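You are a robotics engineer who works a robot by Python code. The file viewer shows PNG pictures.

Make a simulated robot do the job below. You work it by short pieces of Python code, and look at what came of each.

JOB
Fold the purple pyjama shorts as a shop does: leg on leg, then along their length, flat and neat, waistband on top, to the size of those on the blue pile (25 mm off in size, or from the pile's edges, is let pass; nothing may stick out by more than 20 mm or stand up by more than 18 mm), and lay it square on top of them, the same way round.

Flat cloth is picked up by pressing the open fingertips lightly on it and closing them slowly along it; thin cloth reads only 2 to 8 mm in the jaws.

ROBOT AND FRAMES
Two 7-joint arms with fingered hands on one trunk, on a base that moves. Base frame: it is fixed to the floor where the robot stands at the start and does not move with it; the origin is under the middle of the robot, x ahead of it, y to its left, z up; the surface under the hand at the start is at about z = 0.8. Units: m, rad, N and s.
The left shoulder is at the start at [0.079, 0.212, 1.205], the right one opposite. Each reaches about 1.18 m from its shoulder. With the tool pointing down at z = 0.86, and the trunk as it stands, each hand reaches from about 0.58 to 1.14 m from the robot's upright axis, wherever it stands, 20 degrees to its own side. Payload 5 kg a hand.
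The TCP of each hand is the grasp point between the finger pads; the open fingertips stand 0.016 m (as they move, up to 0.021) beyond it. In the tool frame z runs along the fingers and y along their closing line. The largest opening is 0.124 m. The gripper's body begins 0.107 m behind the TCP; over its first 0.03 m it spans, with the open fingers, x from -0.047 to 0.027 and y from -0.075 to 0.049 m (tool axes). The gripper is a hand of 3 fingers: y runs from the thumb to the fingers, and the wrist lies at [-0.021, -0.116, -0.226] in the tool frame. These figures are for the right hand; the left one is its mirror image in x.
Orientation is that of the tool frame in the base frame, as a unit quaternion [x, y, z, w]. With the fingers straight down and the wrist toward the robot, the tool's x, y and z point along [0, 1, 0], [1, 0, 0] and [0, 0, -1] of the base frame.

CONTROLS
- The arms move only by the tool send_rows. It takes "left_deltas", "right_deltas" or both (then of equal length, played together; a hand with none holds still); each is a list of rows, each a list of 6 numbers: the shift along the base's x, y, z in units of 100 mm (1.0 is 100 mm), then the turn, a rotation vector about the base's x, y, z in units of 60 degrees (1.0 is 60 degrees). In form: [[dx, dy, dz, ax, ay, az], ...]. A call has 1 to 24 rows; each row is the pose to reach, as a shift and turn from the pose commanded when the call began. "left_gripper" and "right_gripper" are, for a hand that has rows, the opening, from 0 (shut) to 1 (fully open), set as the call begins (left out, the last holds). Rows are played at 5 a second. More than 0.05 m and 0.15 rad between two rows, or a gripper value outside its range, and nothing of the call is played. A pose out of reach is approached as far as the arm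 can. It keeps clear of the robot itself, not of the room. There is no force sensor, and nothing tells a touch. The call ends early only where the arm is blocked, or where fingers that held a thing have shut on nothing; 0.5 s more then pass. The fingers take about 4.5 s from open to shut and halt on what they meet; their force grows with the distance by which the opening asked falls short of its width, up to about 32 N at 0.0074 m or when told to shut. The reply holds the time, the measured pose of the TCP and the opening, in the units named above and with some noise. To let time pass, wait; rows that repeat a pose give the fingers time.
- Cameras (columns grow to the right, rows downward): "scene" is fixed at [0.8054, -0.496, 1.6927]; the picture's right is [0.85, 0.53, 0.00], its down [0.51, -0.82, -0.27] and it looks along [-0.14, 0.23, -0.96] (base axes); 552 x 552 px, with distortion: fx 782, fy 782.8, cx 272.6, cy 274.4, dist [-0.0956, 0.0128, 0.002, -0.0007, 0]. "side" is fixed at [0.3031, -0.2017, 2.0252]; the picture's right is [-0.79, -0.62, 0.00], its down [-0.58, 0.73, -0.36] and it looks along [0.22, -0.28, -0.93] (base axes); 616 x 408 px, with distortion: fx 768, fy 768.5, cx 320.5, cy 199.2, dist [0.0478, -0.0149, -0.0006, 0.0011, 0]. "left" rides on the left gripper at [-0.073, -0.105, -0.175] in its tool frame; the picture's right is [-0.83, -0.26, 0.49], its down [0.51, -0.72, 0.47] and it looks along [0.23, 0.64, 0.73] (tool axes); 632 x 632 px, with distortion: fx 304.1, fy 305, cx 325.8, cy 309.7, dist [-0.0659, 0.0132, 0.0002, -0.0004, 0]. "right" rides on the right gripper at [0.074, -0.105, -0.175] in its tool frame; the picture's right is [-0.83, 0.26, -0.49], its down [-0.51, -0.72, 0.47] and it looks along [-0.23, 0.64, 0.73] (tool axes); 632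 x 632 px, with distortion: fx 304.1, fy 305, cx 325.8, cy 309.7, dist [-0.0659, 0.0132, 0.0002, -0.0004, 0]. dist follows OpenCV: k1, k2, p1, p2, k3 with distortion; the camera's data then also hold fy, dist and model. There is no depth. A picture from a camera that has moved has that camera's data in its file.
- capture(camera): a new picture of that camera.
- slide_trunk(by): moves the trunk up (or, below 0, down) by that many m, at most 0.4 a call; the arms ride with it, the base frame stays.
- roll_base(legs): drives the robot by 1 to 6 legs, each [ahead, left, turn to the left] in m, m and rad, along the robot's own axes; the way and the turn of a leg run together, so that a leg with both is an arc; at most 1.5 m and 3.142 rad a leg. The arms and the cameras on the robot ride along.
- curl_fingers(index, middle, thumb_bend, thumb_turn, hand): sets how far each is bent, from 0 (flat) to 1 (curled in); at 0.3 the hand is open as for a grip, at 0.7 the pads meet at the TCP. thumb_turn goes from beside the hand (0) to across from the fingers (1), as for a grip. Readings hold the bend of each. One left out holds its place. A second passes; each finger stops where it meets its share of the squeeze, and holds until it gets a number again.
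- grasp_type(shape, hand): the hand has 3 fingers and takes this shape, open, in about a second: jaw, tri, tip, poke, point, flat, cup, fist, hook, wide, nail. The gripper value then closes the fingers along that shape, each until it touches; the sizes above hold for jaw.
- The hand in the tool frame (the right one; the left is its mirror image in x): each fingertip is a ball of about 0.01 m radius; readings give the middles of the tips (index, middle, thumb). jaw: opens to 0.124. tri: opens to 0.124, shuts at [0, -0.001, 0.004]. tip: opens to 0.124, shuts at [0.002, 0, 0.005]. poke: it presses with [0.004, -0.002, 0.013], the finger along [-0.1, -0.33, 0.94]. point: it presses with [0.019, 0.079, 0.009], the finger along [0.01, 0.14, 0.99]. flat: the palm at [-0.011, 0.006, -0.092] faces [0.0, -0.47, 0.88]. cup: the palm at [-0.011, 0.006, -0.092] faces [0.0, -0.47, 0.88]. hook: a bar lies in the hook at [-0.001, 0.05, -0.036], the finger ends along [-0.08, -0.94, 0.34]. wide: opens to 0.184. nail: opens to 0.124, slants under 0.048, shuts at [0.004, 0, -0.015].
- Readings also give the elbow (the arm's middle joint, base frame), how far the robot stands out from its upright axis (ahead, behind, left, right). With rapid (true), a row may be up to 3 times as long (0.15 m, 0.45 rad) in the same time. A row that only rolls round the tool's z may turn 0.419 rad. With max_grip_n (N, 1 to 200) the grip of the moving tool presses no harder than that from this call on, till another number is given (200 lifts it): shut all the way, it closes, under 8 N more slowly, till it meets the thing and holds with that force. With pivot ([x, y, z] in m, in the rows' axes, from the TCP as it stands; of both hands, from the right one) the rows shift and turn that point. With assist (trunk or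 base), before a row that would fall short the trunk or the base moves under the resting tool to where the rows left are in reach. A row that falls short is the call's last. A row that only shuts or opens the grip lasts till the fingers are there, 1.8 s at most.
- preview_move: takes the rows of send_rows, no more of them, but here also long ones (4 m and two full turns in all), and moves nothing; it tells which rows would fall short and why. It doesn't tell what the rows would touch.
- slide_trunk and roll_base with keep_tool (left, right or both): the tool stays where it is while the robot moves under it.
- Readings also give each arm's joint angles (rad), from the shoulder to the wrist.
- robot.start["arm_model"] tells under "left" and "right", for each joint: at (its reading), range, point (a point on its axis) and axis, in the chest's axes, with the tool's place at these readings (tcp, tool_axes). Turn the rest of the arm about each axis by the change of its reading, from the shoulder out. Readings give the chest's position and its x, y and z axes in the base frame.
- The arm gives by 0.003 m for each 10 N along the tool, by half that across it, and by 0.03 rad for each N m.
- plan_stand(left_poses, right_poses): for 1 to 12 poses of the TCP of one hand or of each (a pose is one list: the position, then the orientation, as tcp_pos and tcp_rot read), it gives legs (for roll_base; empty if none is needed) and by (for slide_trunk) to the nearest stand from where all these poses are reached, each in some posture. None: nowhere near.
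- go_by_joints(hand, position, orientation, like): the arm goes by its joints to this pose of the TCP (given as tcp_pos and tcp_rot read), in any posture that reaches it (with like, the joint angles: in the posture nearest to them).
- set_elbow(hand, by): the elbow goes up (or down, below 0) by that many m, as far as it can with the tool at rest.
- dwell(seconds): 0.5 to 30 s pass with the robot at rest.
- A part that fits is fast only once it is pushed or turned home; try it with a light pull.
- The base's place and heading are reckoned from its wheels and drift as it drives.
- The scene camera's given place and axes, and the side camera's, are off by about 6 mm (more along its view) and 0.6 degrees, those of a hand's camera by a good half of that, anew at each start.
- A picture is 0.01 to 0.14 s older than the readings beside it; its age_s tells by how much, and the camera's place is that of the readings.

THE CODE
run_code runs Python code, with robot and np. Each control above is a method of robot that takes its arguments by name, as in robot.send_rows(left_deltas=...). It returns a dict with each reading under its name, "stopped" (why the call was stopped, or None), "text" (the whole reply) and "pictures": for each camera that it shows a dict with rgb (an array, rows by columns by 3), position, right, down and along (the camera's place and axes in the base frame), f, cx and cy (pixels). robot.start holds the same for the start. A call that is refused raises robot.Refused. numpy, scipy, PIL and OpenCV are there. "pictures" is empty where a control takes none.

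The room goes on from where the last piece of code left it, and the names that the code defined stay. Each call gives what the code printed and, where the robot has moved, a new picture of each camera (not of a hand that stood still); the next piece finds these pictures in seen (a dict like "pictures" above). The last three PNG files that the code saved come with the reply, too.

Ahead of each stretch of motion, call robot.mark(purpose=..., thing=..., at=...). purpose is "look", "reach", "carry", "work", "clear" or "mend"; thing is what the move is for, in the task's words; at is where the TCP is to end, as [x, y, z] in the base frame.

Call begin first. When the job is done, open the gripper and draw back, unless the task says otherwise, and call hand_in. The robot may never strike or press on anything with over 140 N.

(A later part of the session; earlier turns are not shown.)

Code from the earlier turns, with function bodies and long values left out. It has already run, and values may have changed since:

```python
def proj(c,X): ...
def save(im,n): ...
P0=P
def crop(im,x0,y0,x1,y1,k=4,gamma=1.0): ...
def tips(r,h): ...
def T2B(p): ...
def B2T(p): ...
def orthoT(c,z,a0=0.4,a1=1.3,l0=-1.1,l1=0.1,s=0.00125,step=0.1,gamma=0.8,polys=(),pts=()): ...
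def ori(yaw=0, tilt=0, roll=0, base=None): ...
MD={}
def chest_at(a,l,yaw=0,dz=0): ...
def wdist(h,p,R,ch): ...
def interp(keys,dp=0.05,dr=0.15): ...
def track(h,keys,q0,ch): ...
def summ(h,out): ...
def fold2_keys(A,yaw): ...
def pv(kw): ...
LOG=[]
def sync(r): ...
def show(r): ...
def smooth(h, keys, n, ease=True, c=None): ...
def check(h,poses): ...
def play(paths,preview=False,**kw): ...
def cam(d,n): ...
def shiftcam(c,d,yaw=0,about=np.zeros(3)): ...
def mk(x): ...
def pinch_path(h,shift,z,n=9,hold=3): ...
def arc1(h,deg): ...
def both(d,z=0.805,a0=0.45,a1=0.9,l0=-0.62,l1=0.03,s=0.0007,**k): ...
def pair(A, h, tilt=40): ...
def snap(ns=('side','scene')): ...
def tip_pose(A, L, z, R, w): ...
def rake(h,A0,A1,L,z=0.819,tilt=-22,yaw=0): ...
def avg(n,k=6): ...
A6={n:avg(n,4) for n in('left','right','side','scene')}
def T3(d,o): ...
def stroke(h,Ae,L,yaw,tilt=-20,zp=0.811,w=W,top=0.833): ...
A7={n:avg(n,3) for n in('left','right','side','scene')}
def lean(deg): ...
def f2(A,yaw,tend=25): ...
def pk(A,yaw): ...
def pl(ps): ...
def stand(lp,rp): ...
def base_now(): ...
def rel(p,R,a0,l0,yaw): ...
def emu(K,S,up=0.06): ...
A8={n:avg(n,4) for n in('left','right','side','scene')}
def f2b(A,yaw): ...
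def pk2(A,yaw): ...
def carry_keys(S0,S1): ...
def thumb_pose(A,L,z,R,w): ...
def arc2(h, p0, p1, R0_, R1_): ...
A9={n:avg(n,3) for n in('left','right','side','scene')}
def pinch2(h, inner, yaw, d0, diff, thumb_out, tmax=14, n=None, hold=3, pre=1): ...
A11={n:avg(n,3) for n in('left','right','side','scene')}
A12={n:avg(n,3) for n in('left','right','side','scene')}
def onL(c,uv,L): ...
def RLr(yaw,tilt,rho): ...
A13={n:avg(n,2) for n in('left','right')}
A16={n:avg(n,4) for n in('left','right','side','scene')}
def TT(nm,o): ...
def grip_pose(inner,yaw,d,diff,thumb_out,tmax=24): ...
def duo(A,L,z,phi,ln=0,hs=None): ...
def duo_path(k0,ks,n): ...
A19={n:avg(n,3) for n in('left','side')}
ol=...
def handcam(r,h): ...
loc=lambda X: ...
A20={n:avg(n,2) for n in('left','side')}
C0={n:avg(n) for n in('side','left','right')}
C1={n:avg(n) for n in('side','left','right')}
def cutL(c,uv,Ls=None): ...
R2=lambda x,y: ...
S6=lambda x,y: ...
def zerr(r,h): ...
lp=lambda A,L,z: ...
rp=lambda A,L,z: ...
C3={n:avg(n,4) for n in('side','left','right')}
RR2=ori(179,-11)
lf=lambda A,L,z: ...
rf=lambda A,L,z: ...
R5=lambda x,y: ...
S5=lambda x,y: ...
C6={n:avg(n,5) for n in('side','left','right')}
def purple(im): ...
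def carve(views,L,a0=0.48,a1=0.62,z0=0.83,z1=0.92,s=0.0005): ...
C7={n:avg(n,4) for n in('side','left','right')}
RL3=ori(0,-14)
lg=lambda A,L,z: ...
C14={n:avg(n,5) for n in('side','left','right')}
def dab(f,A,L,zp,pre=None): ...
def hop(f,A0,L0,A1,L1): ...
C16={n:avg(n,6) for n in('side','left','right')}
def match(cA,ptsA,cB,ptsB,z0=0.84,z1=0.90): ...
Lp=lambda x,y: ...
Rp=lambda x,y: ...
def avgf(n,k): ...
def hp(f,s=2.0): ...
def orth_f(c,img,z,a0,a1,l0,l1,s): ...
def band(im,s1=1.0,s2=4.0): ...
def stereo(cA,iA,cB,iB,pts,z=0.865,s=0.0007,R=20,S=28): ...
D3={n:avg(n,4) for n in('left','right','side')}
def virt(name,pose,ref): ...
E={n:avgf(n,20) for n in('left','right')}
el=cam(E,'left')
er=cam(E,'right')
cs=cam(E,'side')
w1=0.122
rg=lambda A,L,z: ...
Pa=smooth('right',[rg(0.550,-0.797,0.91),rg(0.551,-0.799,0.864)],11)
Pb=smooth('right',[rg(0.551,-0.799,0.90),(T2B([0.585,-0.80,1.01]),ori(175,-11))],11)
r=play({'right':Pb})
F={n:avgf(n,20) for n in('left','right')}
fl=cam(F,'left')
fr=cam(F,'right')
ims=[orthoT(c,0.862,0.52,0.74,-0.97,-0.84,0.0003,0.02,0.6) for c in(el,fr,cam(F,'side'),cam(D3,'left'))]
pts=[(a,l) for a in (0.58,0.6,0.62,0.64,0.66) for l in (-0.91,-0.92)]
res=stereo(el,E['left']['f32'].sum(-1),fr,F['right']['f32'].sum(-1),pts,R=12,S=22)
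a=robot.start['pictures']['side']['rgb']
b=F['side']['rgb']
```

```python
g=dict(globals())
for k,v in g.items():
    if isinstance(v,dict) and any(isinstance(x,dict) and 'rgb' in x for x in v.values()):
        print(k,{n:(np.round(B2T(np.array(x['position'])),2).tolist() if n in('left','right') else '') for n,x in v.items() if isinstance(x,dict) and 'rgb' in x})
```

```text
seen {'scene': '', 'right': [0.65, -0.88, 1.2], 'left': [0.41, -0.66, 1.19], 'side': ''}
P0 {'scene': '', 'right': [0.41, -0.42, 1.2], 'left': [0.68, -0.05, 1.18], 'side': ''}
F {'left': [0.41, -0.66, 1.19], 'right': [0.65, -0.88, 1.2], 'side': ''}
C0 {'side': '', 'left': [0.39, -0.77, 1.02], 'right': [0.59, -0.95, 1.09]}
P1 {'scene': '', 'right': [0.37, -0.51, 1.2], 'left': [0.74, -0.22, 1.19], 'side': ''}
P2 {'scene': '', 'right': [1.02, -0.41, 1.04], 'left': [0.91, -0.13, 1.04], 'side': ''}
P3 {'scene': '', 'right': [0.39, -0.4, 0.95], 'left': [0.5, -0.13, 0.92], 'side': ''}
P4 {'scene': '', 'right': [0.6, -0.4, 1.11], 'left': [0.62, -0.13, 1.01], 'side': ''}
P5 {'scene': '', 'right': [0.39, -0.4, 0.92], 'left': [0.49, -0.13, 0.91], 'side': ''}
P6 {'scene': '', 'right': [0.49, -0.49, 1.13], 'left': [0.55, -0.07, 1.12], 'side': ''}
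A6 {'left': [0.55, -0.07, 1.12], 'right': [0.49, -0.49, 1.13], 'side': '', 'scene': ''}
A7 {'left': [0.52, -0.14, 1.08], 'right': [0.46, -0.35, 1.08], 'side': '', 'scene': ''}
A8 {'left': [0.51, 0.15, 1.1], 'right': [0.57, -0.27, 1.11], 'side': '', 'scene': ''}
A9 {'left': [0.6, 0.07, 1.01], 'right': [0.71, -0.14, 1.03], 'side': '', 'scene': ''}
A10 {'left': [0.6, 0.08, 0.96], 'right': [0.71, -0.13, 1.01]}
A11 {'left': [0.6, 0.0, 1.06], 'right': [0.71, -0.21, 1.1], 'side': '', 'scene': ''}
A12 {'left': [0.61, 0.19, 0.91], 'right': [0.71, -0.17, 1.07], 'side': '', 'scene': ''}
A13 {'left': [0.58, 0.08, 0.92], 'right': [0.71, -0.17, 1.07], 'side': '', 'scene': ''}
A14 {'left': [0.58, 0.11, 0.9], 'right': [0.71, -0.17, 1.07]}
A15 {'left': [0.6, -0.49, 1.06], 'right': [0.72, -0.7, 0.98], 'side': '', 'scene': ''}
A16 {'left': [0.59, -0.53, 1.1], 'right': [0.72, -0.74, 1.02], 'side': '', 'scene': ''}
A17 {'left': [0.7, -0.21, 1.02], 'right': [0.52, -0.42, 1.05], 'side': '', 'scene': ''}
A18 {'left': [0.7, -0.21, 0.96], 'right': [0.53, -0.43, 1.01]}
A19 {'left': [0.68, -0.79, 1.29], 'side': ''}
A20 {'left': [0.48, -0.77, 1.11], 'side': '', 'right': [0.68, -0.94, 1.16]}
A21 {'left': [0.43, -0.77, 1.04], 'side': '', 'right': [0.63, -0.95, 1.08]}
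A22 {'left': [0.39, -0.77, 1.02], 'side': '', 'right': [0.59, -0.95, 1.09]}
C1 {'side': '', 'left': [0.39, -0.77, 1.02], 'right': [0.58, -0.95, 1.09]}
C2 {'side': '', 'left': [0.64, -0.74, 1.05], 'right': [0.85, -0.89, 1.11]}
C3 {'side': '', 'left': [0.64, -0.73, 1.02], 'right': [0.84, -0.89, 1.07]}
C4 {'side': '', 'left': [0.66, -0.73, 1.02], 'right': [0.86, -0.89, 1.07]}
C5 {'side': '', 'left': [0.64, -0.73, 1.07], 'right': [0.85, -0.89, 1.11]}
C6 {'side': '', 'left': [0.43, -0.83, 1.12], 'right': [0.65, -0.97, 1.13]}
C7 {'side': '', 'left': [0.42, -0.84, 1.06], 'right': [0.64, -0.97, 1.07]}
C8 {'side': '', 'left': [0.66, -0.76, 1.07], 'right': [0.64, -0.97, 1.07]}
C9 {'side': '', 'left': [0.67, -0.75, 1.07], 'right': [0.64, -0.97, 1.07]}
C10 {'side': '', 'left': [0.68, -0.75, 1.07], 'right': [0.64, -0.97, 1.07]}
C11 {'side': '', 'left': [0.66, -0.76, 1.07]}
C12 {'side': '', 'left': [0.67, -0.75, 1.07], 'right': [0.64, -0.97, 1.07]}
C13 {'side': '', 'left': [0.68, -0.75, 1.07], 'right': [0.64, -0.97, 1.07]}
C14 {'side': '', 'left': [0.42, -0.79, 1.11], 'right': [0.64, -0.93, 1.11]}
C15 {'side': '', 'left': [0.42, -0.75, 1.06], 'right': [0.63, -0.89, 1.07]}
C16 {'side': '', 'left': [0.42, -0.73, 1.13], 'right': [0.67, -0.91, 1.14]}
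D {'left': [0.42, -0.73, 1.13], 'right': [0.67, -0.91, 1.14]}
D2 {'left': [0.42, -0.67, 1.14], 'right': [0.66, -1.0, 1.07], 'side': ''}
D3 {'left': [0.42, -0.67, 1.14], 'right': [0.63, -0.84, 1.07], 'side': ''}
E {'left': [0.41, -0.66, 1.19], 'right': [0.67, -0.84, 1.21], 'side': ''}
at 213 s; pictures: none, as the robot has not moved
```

```python
save(np.hstack([crop(A16['side']['rgb'],0,0,616,408,1,0.8),crop(A16['scene']['rgb'],0,72,552,480,1,0.8)]),'c.png')
save(np.hstack([orthoT(cam(A16,'scene'),0.81,0.45,0.92,-0.52,-0.02,0.0007,0.05,0.7),orthoT(cam(A16,'side'),0.81,0.45,0.92,-0.52,-0.02,0.0007,0.05,0.7)]),'a.png')
save(np.hstack([orthoT(cam(A19,'side'),0.84,0.48,0.82,-0.99,-0.60,0.0005,0.02,0.7,polys=[ol]),orthoT(cam(A19,'left'),0.84,0.48,0.82,-0.99,-0.60,0.0005,0.02,0.7,polys=[ol])]),'b.png')
```

```text
at 213 s; pictures: c.png, a.png, b.png
```

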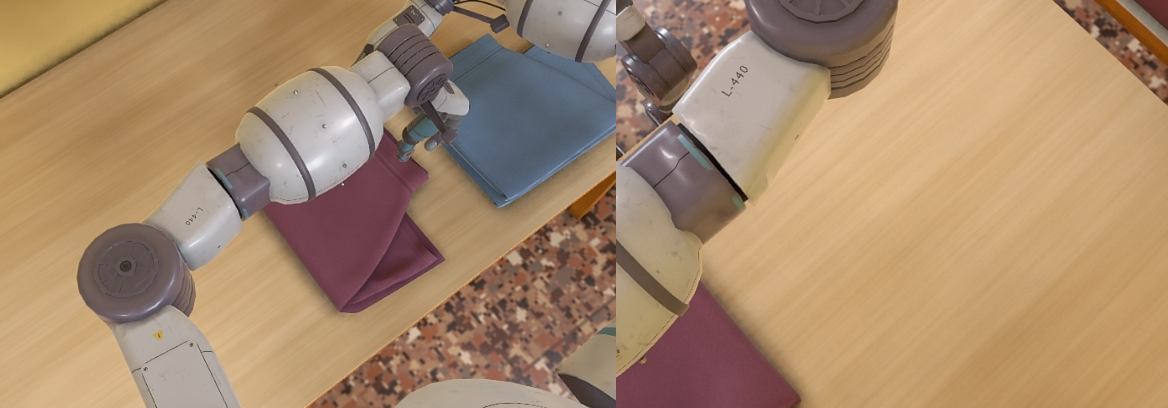

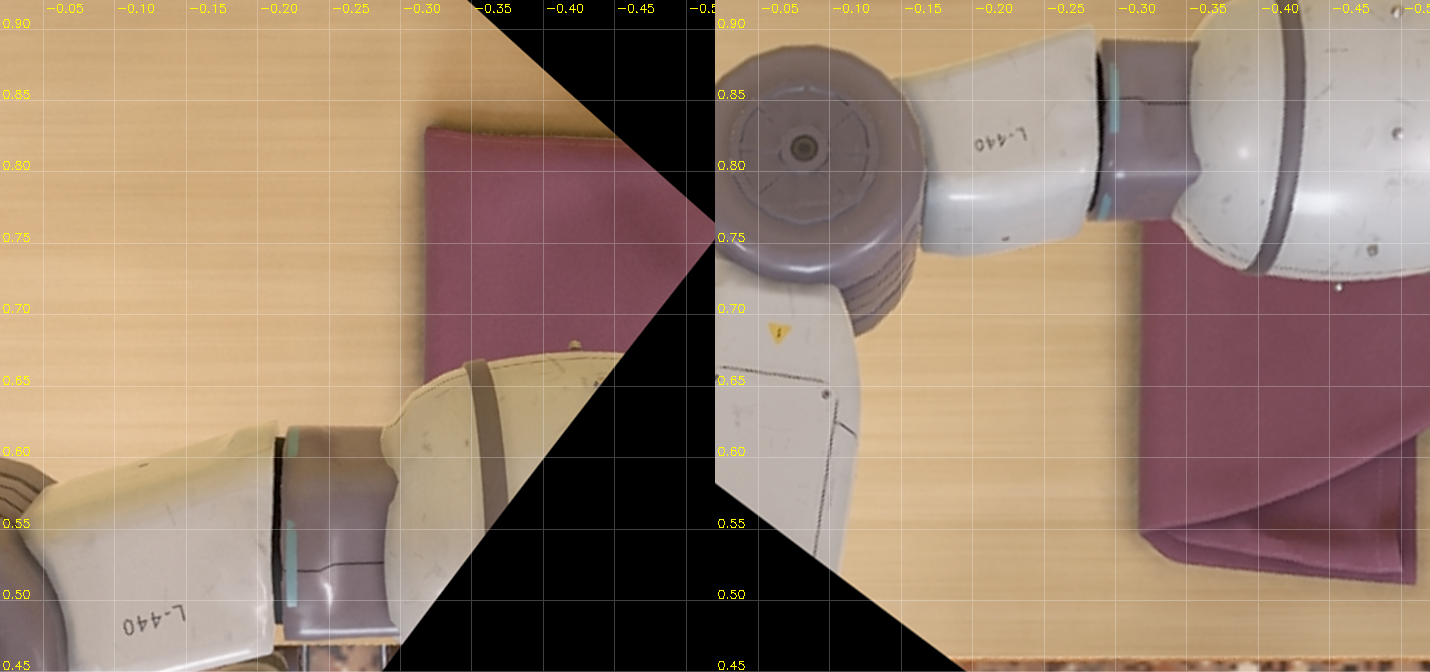

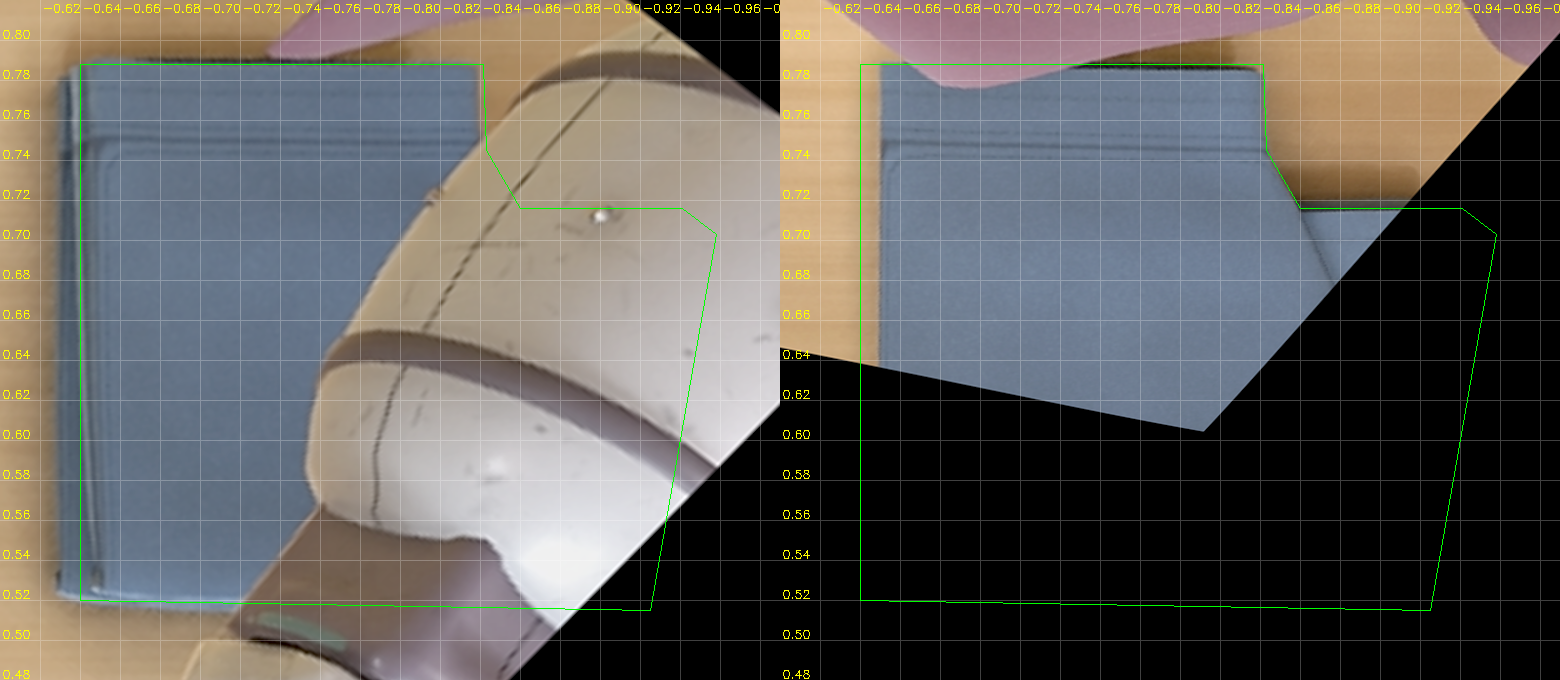

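```python
save(orthoT(cam(P0,'side'),0.805,0.45,1.2,-0.60,0.08,0.0007,0.05,0.7),'a.png')
save(np.hstack([crop(C6['left']['rgb'],440,230,560,350,6,0.6),crop(C14['left']['rgb'],480,200,600,320,6,0.6)]),'b.png')
save(np.vstack([np.hstack([crop(C0['right']['rgb'],190,310,330,410,5,0.5),crop(C1['right']['rgb'],190,310,330,410,5,0.5)]),np.hstack([crop(C6['right']['rgb'],200,305,340,405,5,0.5),crop(C7['right']['rgb'],220,300,360,400,5,0.5)])]),'c.png')
```

```text
at 213 s; pictures: a.png, b.png, c.png
```

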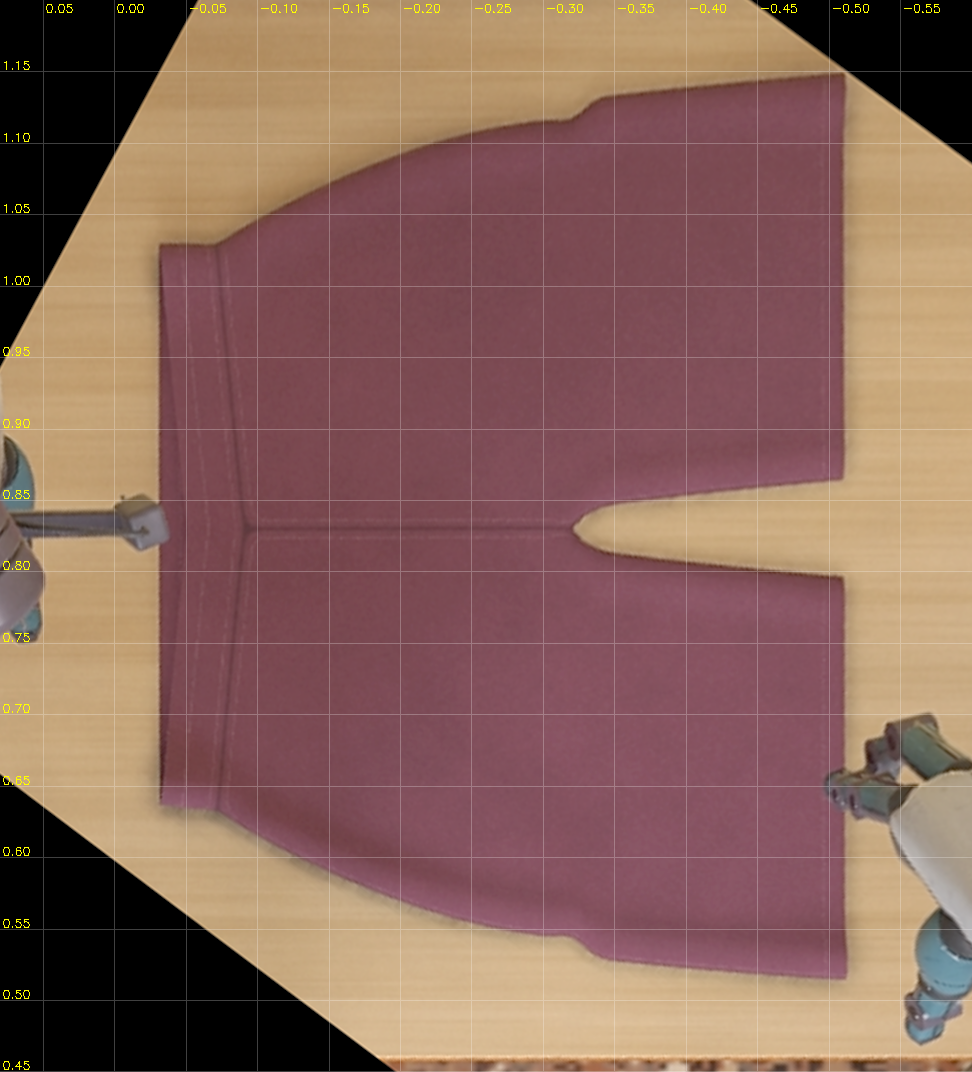

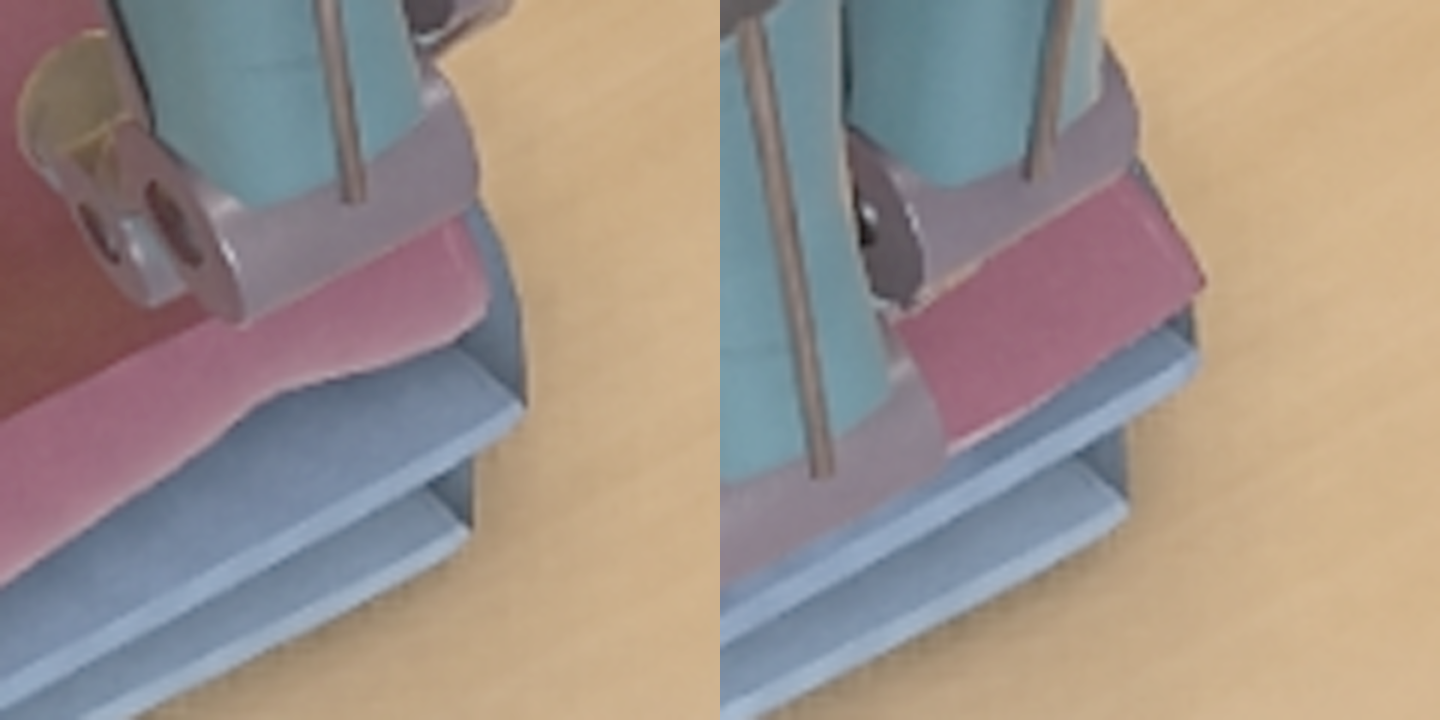

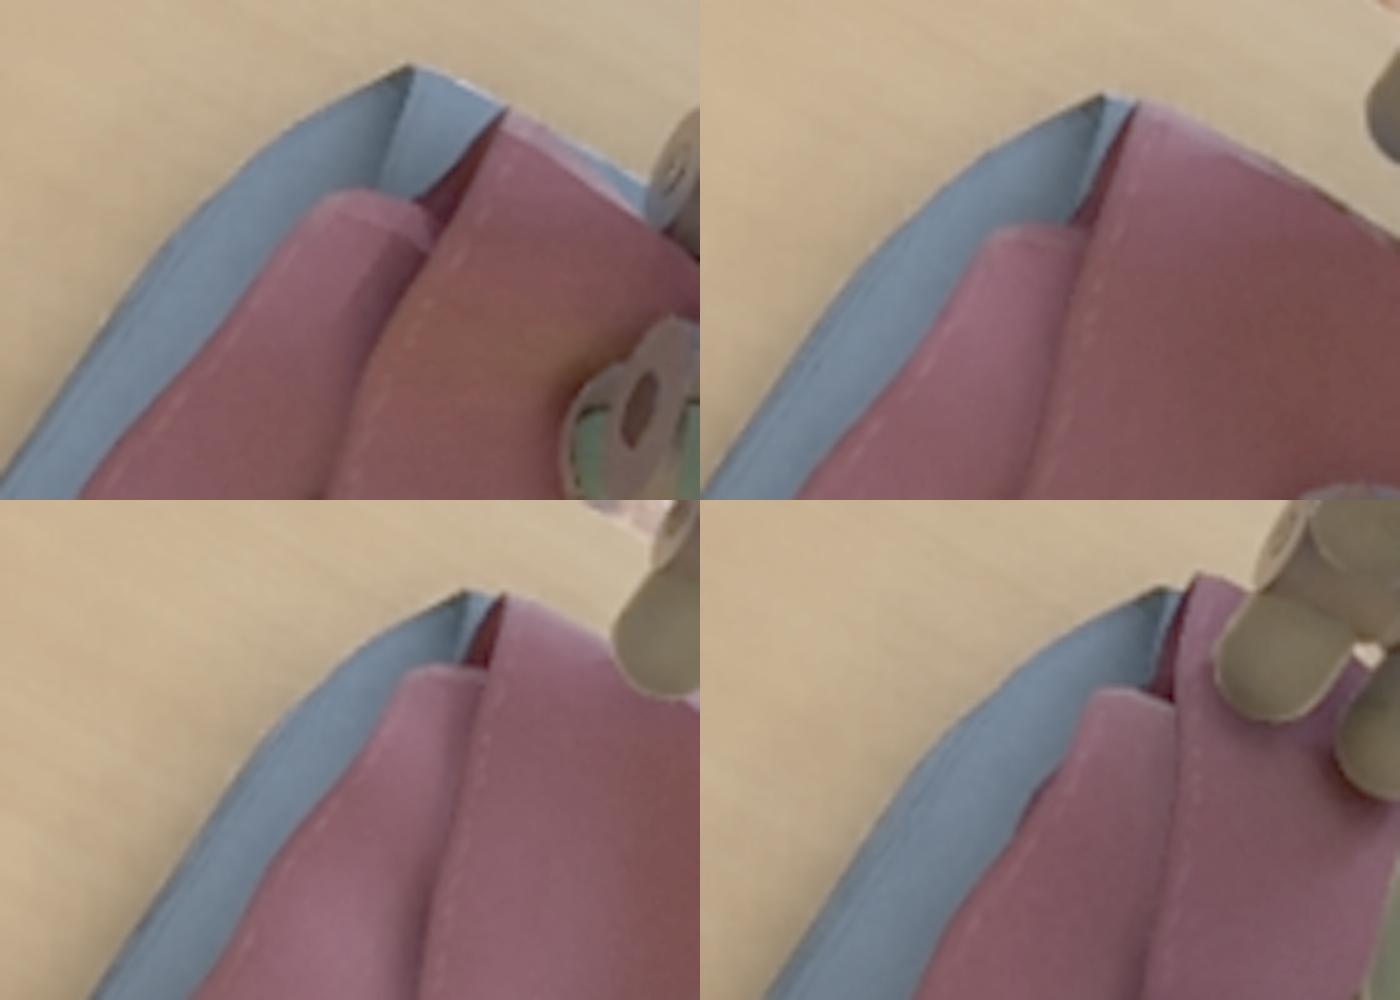

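```python
a=orthoT(cam(P0,'side'),0.838,0.48,0.82,-0.99,-0.60,0.0005,0.02,0.6)
b=orthoT(cam(C16,'side'),0.857,0.48,0.82,-0.99,-0.60,0.0005,0.02,0.6)
save(np.hstack([a,b]),'a.png')
a=orthoT(cam(A16,'side'),0.835,0.48,0.82,-0.99,-0.60,0.0005,0.02,0.6)
b=orthoT(cam(C6,'side'),0.857,0.48,0.82,-0.99,-0.60,0.0005,0.02,0.6)
save(np.hstack([a,b]),'b.png')
a=orthoT(cam(A20,'right'),0.835,0.48,0.82,-0.99,-0.60,0.0005,0.02,0.6)
b=orthoT(cam(A20,'left'),0.838,0.48,0.82,-0.99,-0.60,0.0005,0.02,0.6)
save(np.hstack([a,b]),'c.png')
```

```text
at 213 s; pictures: a.png, b.png, c.png
```

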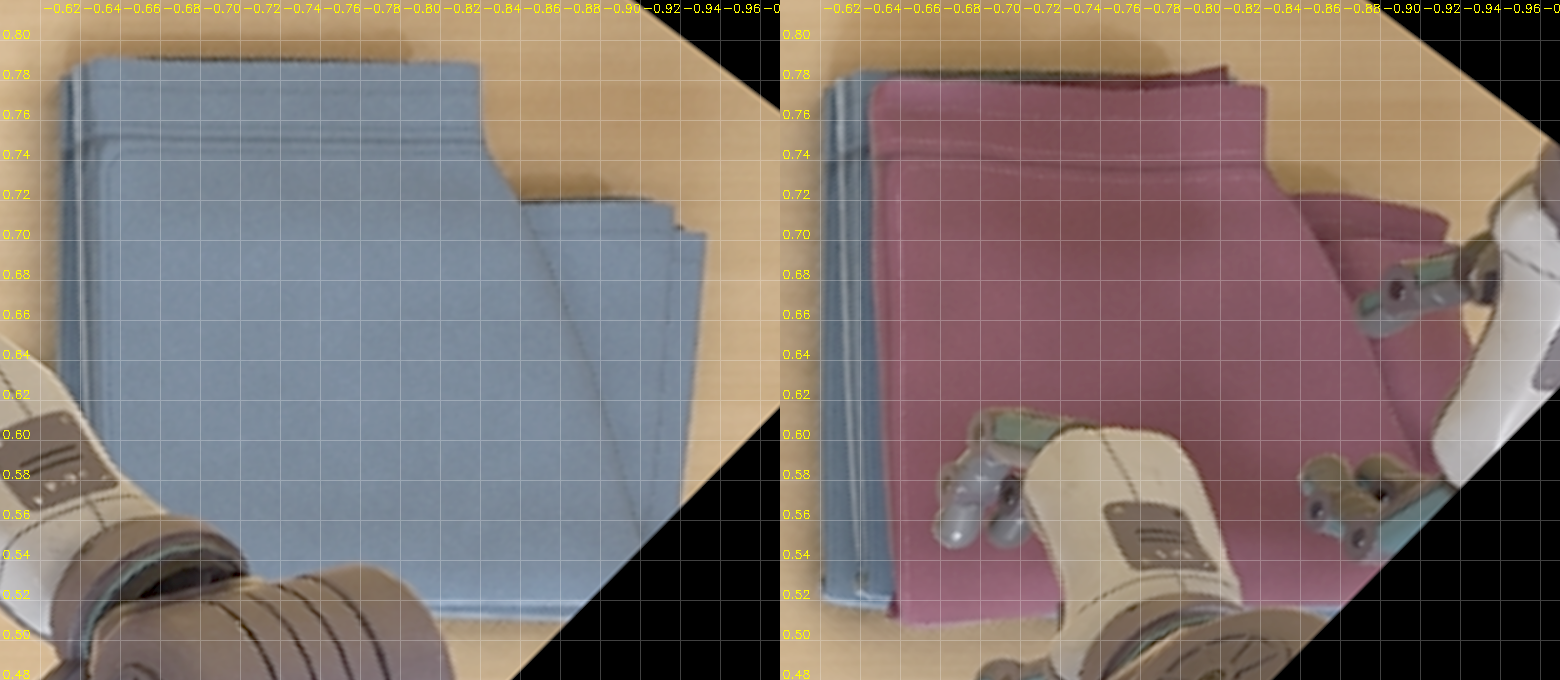

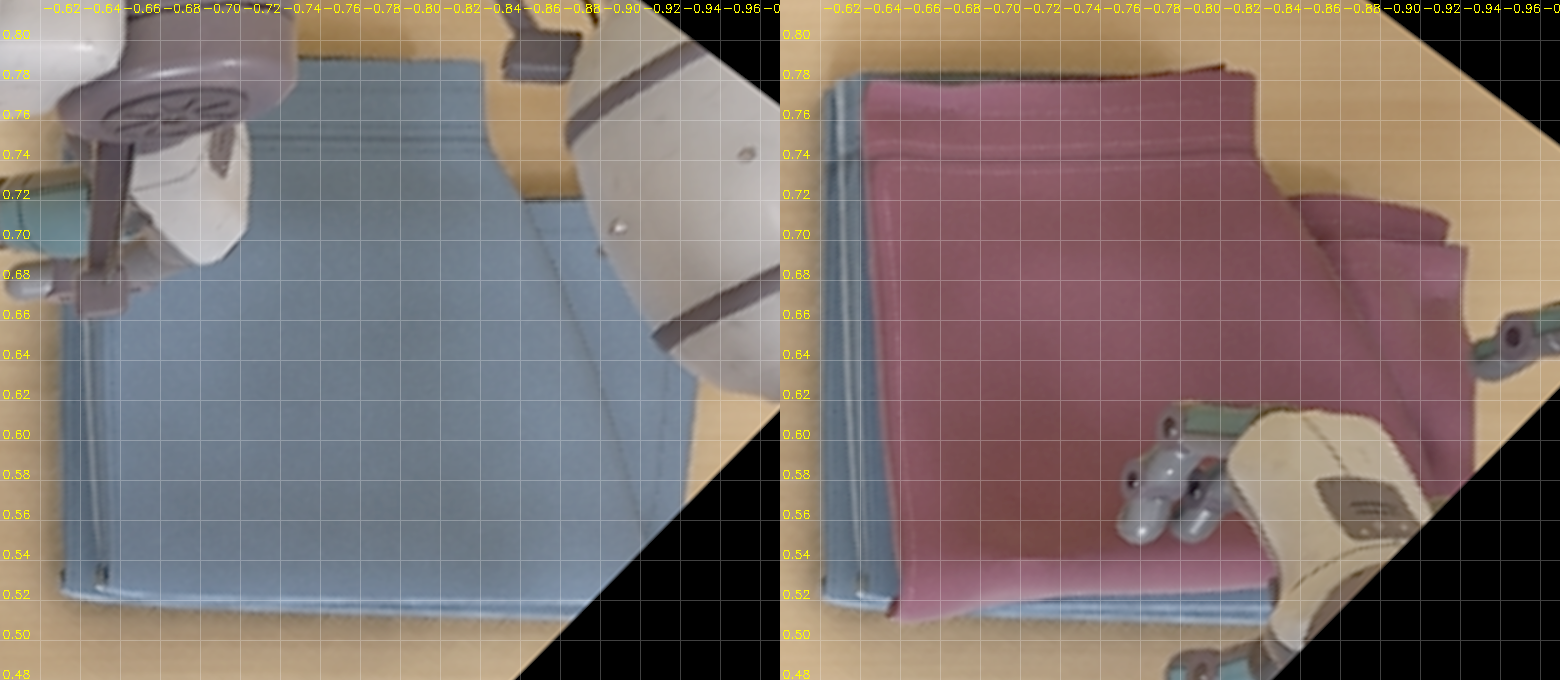

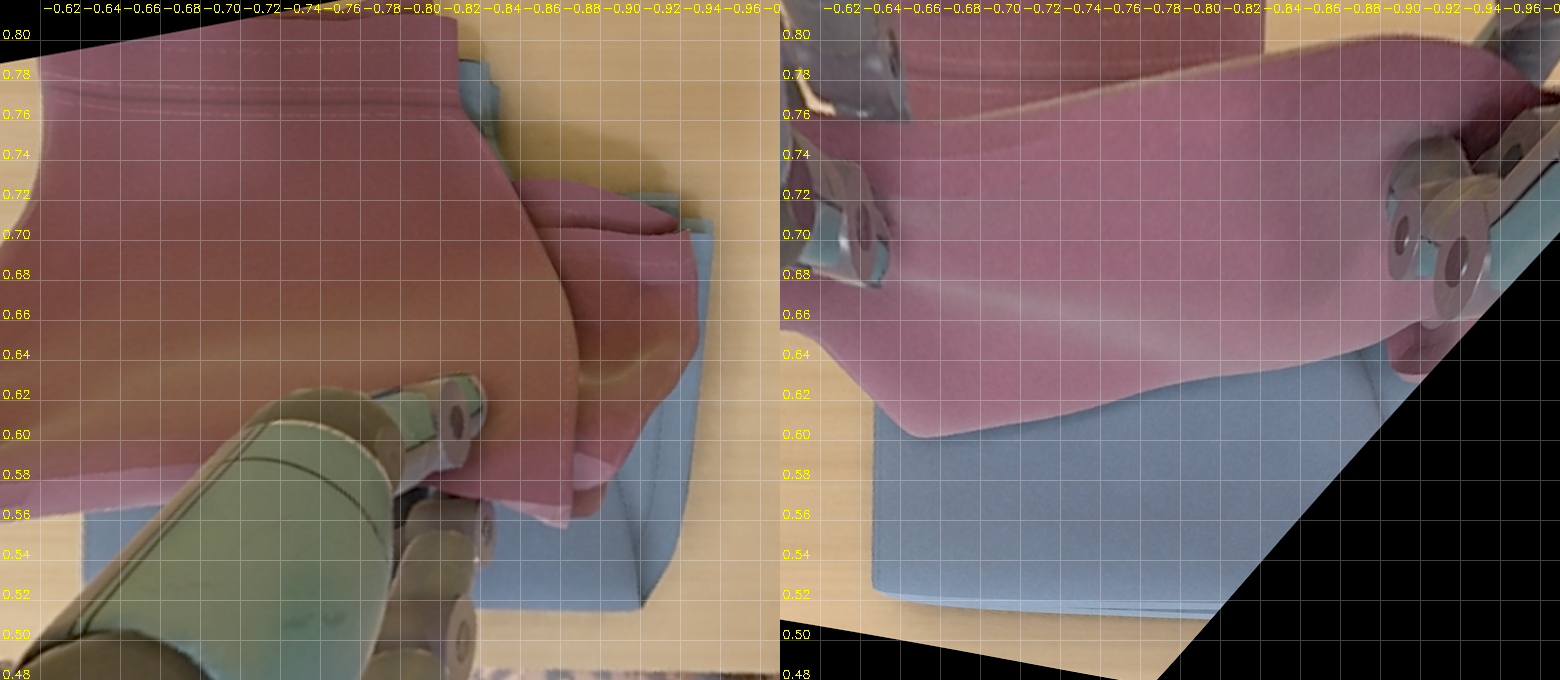

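```python
save(np.hstack([crop(C3['right']['rgb'],195,185,305,305,7,0.5),crop(C6['right']['rgb'],145,470,255,590,7,0.5)]),'a.png')
im=P0['side']['rgb']; c=cam(P0,'side')
u,v=proj(c,T2B([0.69,-0.92,0.838])); print(u,v)
def enh(x): 
    x=x.astype(float); lo,hi=np.percentile(x,1),np.percentile(x,99); return np.clip((x-lo)/(hi-lo)*255,0,255).astype(np.uint8)
sides=[d['side']['rgb'].astype(float) for d in (P0,A6,A7,A8,A9,A11,A12,A13)]
m=np.median(sides,0).astype(np.uint8)
save(enh(crop(m,int(u)-55,int(v)-35,616,int(v)+65,11,1)),'b.png')
```

```text
558.2479753261409 47.07541517952882
at 213 s; pictures: a.png, b.png
```

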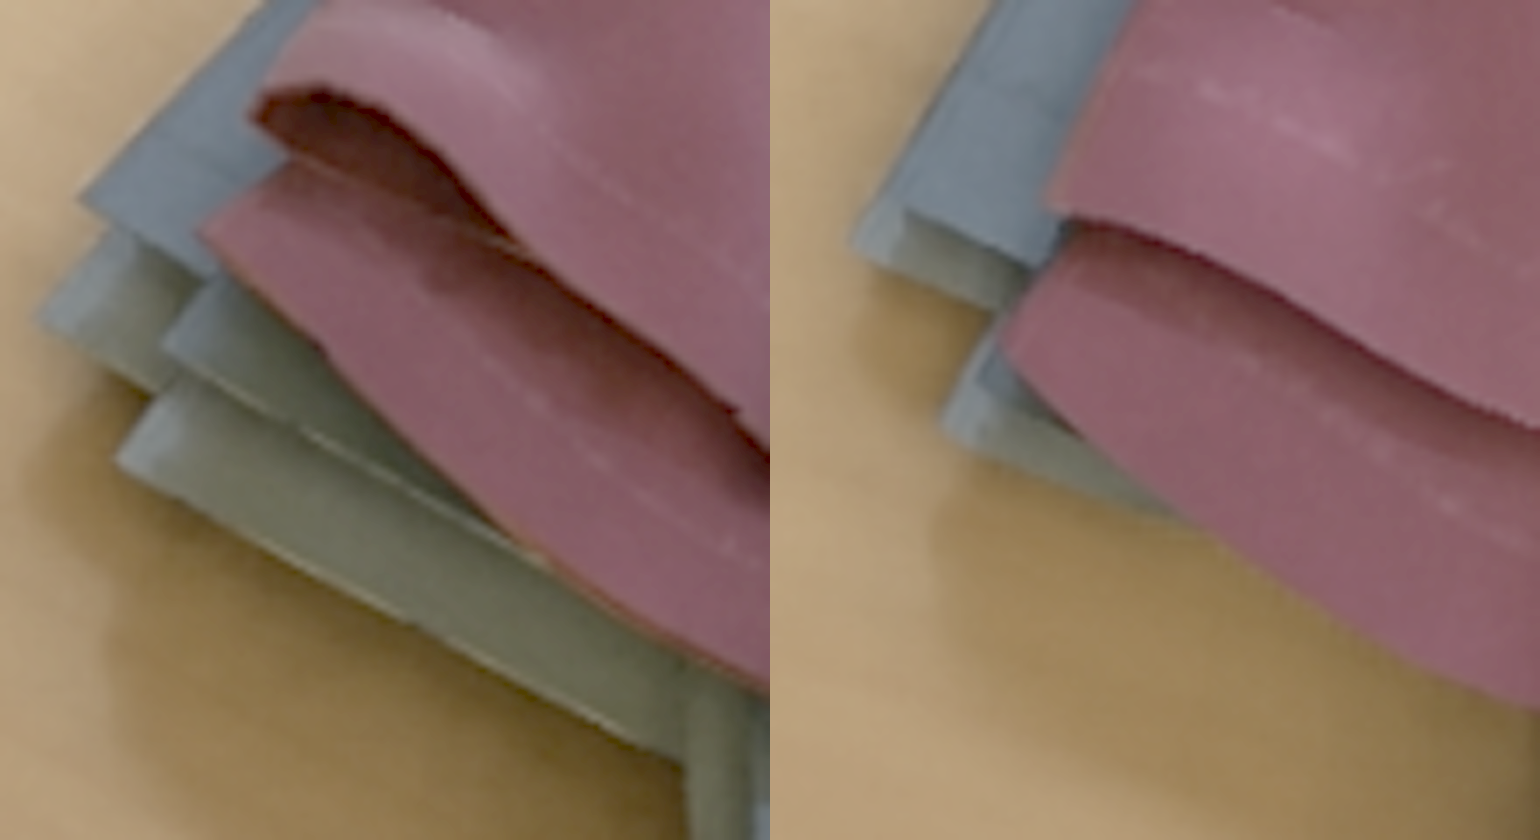

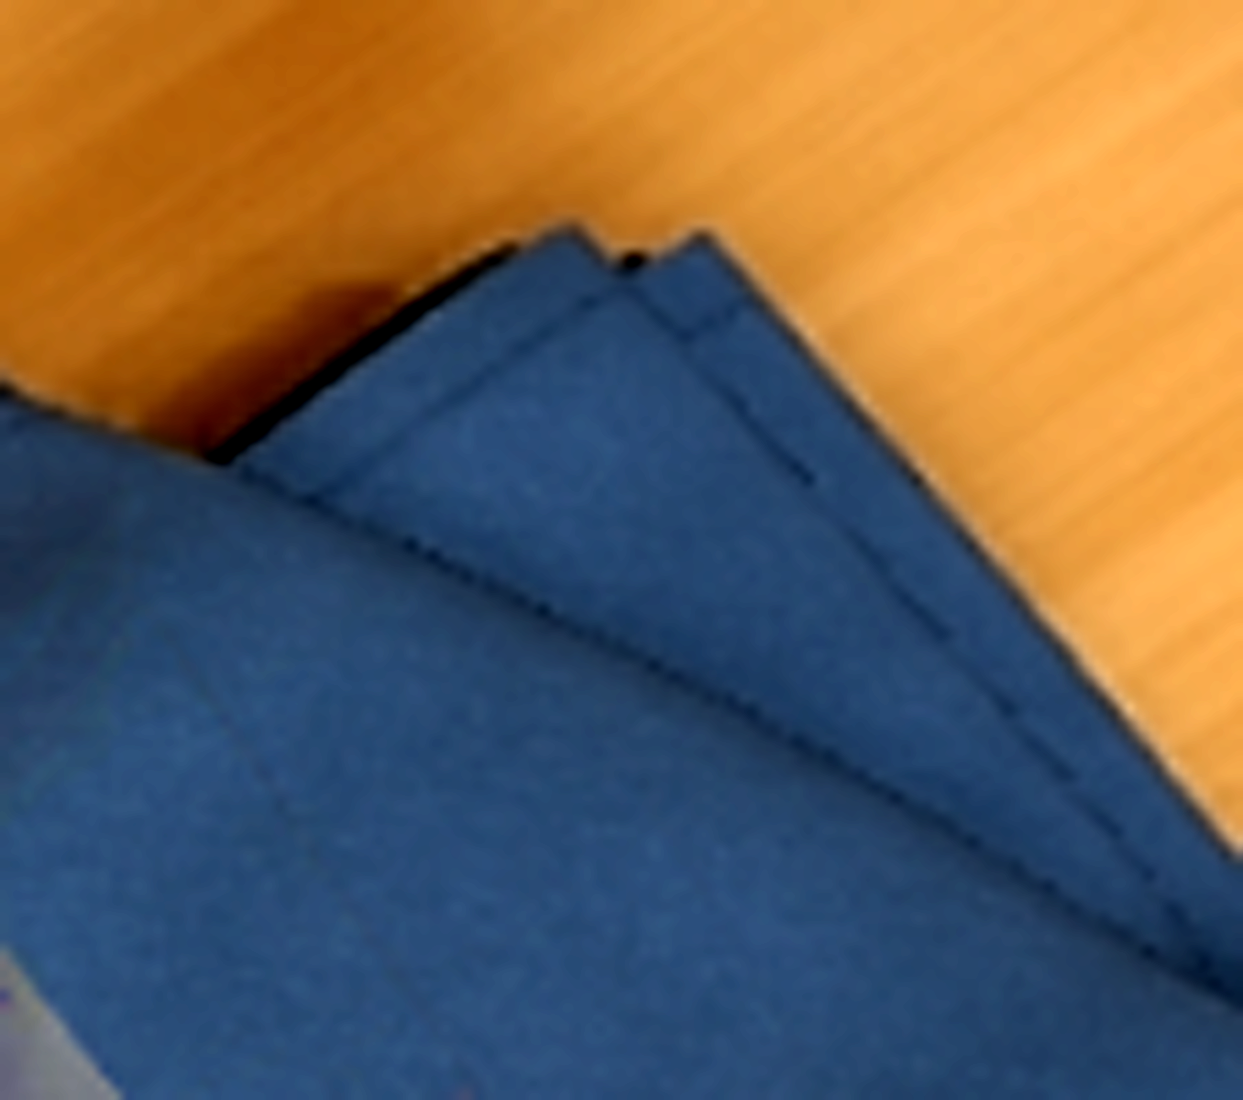

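```python
w1=0.122
lo=lambda A,L,z:tip_pose(A,L,z,RL3,0.121)
Pr=smooth('right',[(T2B([0.70,-0.88,0.955]),ori(178,-11)),rg(0.677,-0.908,0.895),rg(0.677,-0.908,0.861)],14)
Pl=smooth('left',[(T2B([0.635,-0.67,0.955]),ori(0,-11)),lo(0.752,-0.70,0.895),lo(0.753,-0.70,0.861)],14)
P={'left':Pl,'right':Pr}
play(P,True)
r=LOG[-1]; ch=(np.array(r['chest position']),np.array(r['chest axes']).T)
for h in('left','right'):
    o=track(h,P[h]+([rg(0.685,-0.926,0.86)] if h=='right' else []),r[h+'_joint angles'],ch)
    for q,e,pts in o[::4]+[o[-1]]: print(h,np.round(q,2),round(e,4),'elbow',np.round(B2T(pts[3]),3),'wrist',np.round(B2T(pts[5]),3))
print(MD['right']['rng'].T)
for (p,R),(p2,R2_) in list(zip(Pl,Pr))[::2]:
    c=p+R.apply([-0.073,-0.105,-0.175]); print(np.round(R2_.inv().apply(c-p2),3),np.round(B2T(p),3),np.round(B2T(p2),3))
```

```text
{'left': array([0.027, 0.02 ]), 'right': array([0.025, 0.008])} every row is in reach
left [ 2.17  1.06 -1.58  2.16  1.32 -1.09  0.59] 0.0001 elbow [ 0.011 -0.373  1.227] wrist [ 0.409 -0.566  1.241]
left [ 2.15  0.85 -1.61  2.03  1.3  -1.14  0.68] 0.0 elbow [ 0.113 -0.386  1.227] wrist [ 0.494 -0.612  1.223]
left [ 2.12  0.63 -1.64  1.84  1.3  -1.17  0.71] 0.0 elbow [ 0.21  -0.421  1.216] wrist [ 0.584 -0.659  1.191]
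left [ 2.06  0.52 -1.68  1.73  1.27 -1.14  0.71] 0.0002 elbow [ 0.255 -0.445  1.19 ] wrist [ 0.628 -0.679  1.137]
left [ 2.05  0.52 -1.68  1.72  1.26 -1.13  0.71] 0.0001 elbow [ 0.255 -0.446  1.186] wrist [ 0.628 -0.679  1.13 ]
right [ 2.11  0.68 -1.5   1.87  2.05 -1.52 -1.3 ] 0.0001 elbow [ 0.708 -1.229  1.218] wrist [ 0.663 -0.789  1.252]
right [ 2.08  0.77 -1.51  1.81  2.03 -1.58 -1.47] 0.0 elbow [ 0.704 -1.273  1.204] wrist [ 0.725 -0.831  1.227]
right [ 2.03  0.84 -1.54  1.72  1.99 -1.61 -1.66] 0.0 elbow [ 0.698 -1.306  1.189] wrist [ 0.79  -0.873  1.187]
right [ 1.97  0.86 -1.57  1.66  1.93 -1.58 -1.77] 0.0001 elbow [ 0.695 -1.314  1.166] wrist [ 0.817 -0.889  1.13 ]
right [ 1.96  0.89 -1.57  1.66  1.93 -1.58 -1.8 ] 0.0 elbow [ 0.692 -1.328  1.164] wrist [ 0.825 -0.907  1.122]
[[-1.15192 -0.40143 -2.56563  0.03491 -2.86234 -2.00713 -3.00197]
 [ 2.96706  2.56563  2.56563  2.51327  2.86234  2.00713  3.00197]]
[-0.128  0.149 -0.213] [ 0.511 -0.589  1.009] [ 0.591 -0.804  1.008]
[-0.13   0.138 -0.215] [ 0.543 -0.61   0.999] [ 0.62  -0.825  0.999]
[-0.133  0.125 -0.216] [ 0.579 -0.634  0.984] [ 0.653 -0.848  0.983]
[-0.134  0.111 -0.217] [ 0.614 -0.657  0.967] [ 0.685 -0.87   0.965]
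[-0.135  0.099 -0.219] [ 0.651 -0.68   0.947] [ 0.719 -0.892  0.944]
[-0.134  0.084 -0.22 ] [ 0.684 -0.7    0.921] [ 0.746 -0.909  0.916]
[-0.134  0.082 -0.219] [ 0.686 -0.7    0.89 ] [ 0.746 -0.909  0.886]
at 213 s; pictures: scene, side
```

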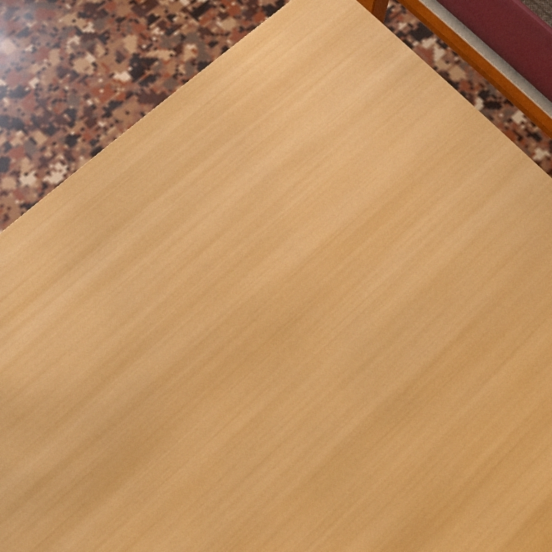

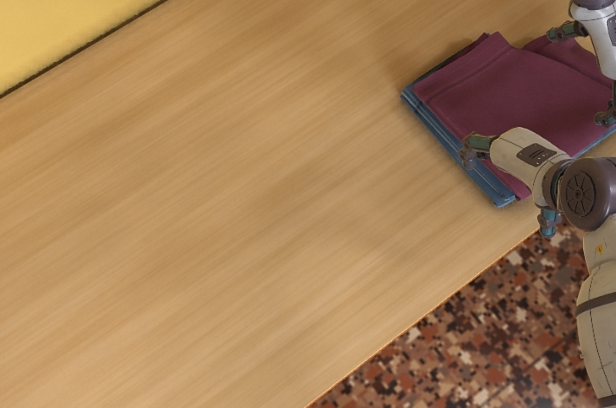

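```python
robot.mark(purpose='reach',thing='hem of the purple pyjama shorts',at=[float(x) for x in Pr[-1][0]])
r=play(P); show(r)
for h in('left','right'): print(h,np.round(B2T(tips(r,h)),4))
G0={n:avg(n,4) for n in('side','left','right')}
save(np.hstack([orthoT(cam(G0,'left'),0.856,0.55,0.82,-0.99,-0.60,0.0005,0.02,0.65,polys=[ol]),orthoT(cam(G0,'right'),0.856,0.55,0.82,-0.99,-0.60,0.0005,0.02,0.65,polys=[ol])]),'a.png')
save(crop(G0['right']['rgb'],230,170,470,440,4,0.6),'b.png')
```

```text
t 216.2 stopped None base [-0.2369, -1.0494, 0.296] chest [-0.1782, -1.0303, 1.2165]
left T [ 0.6852 -0.7005  0.8844] err mm [-0.4 -0.5  1.4] rot err [-0.1  -0.33  0.09] w 0.1182 bend [0.3, 0.3, 0.33, 0.98]
    tips [[-0.0089, 0.0716, 0.0045], [0.0162, 0.0706, 0.0055], [0.0, -0.0733, 0.0019]] q [2.047, 0.524, -1.677, 1.726, 1.253, -1.133, 0.717]
right T [ 0.7457 -0.9099  0.8807] err mm [-0.2 -0.7  1.2] rot err [ 0.34  0.14 -0.16] w 0.1224 bend [0.3, 0.3, 0.3, 0.97]
    tips [[0.0087, 0.0715, 0.0045], [-0.016, 0.0701, 0.0052], [-0.0003, -0.0722, 0.002]] q [1.96, 0.857, -1.566, 1.656, 1.93, -1.571, -1.772]
left [[ 0.7538 -0.7093  0.8631]
 [ 0.7525 -0.6842  0.8623]
 [ 0.6136 -0.7006  0.8999]]
right [[ 0.6762 -0.9171  0.8628]
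 [ 0.6782 -0.8924  0.8625]
 [ 0.817  -0.9111  0.8923]]
at 216 s; pictures: scene, right, left, side, a.png, b.png
```

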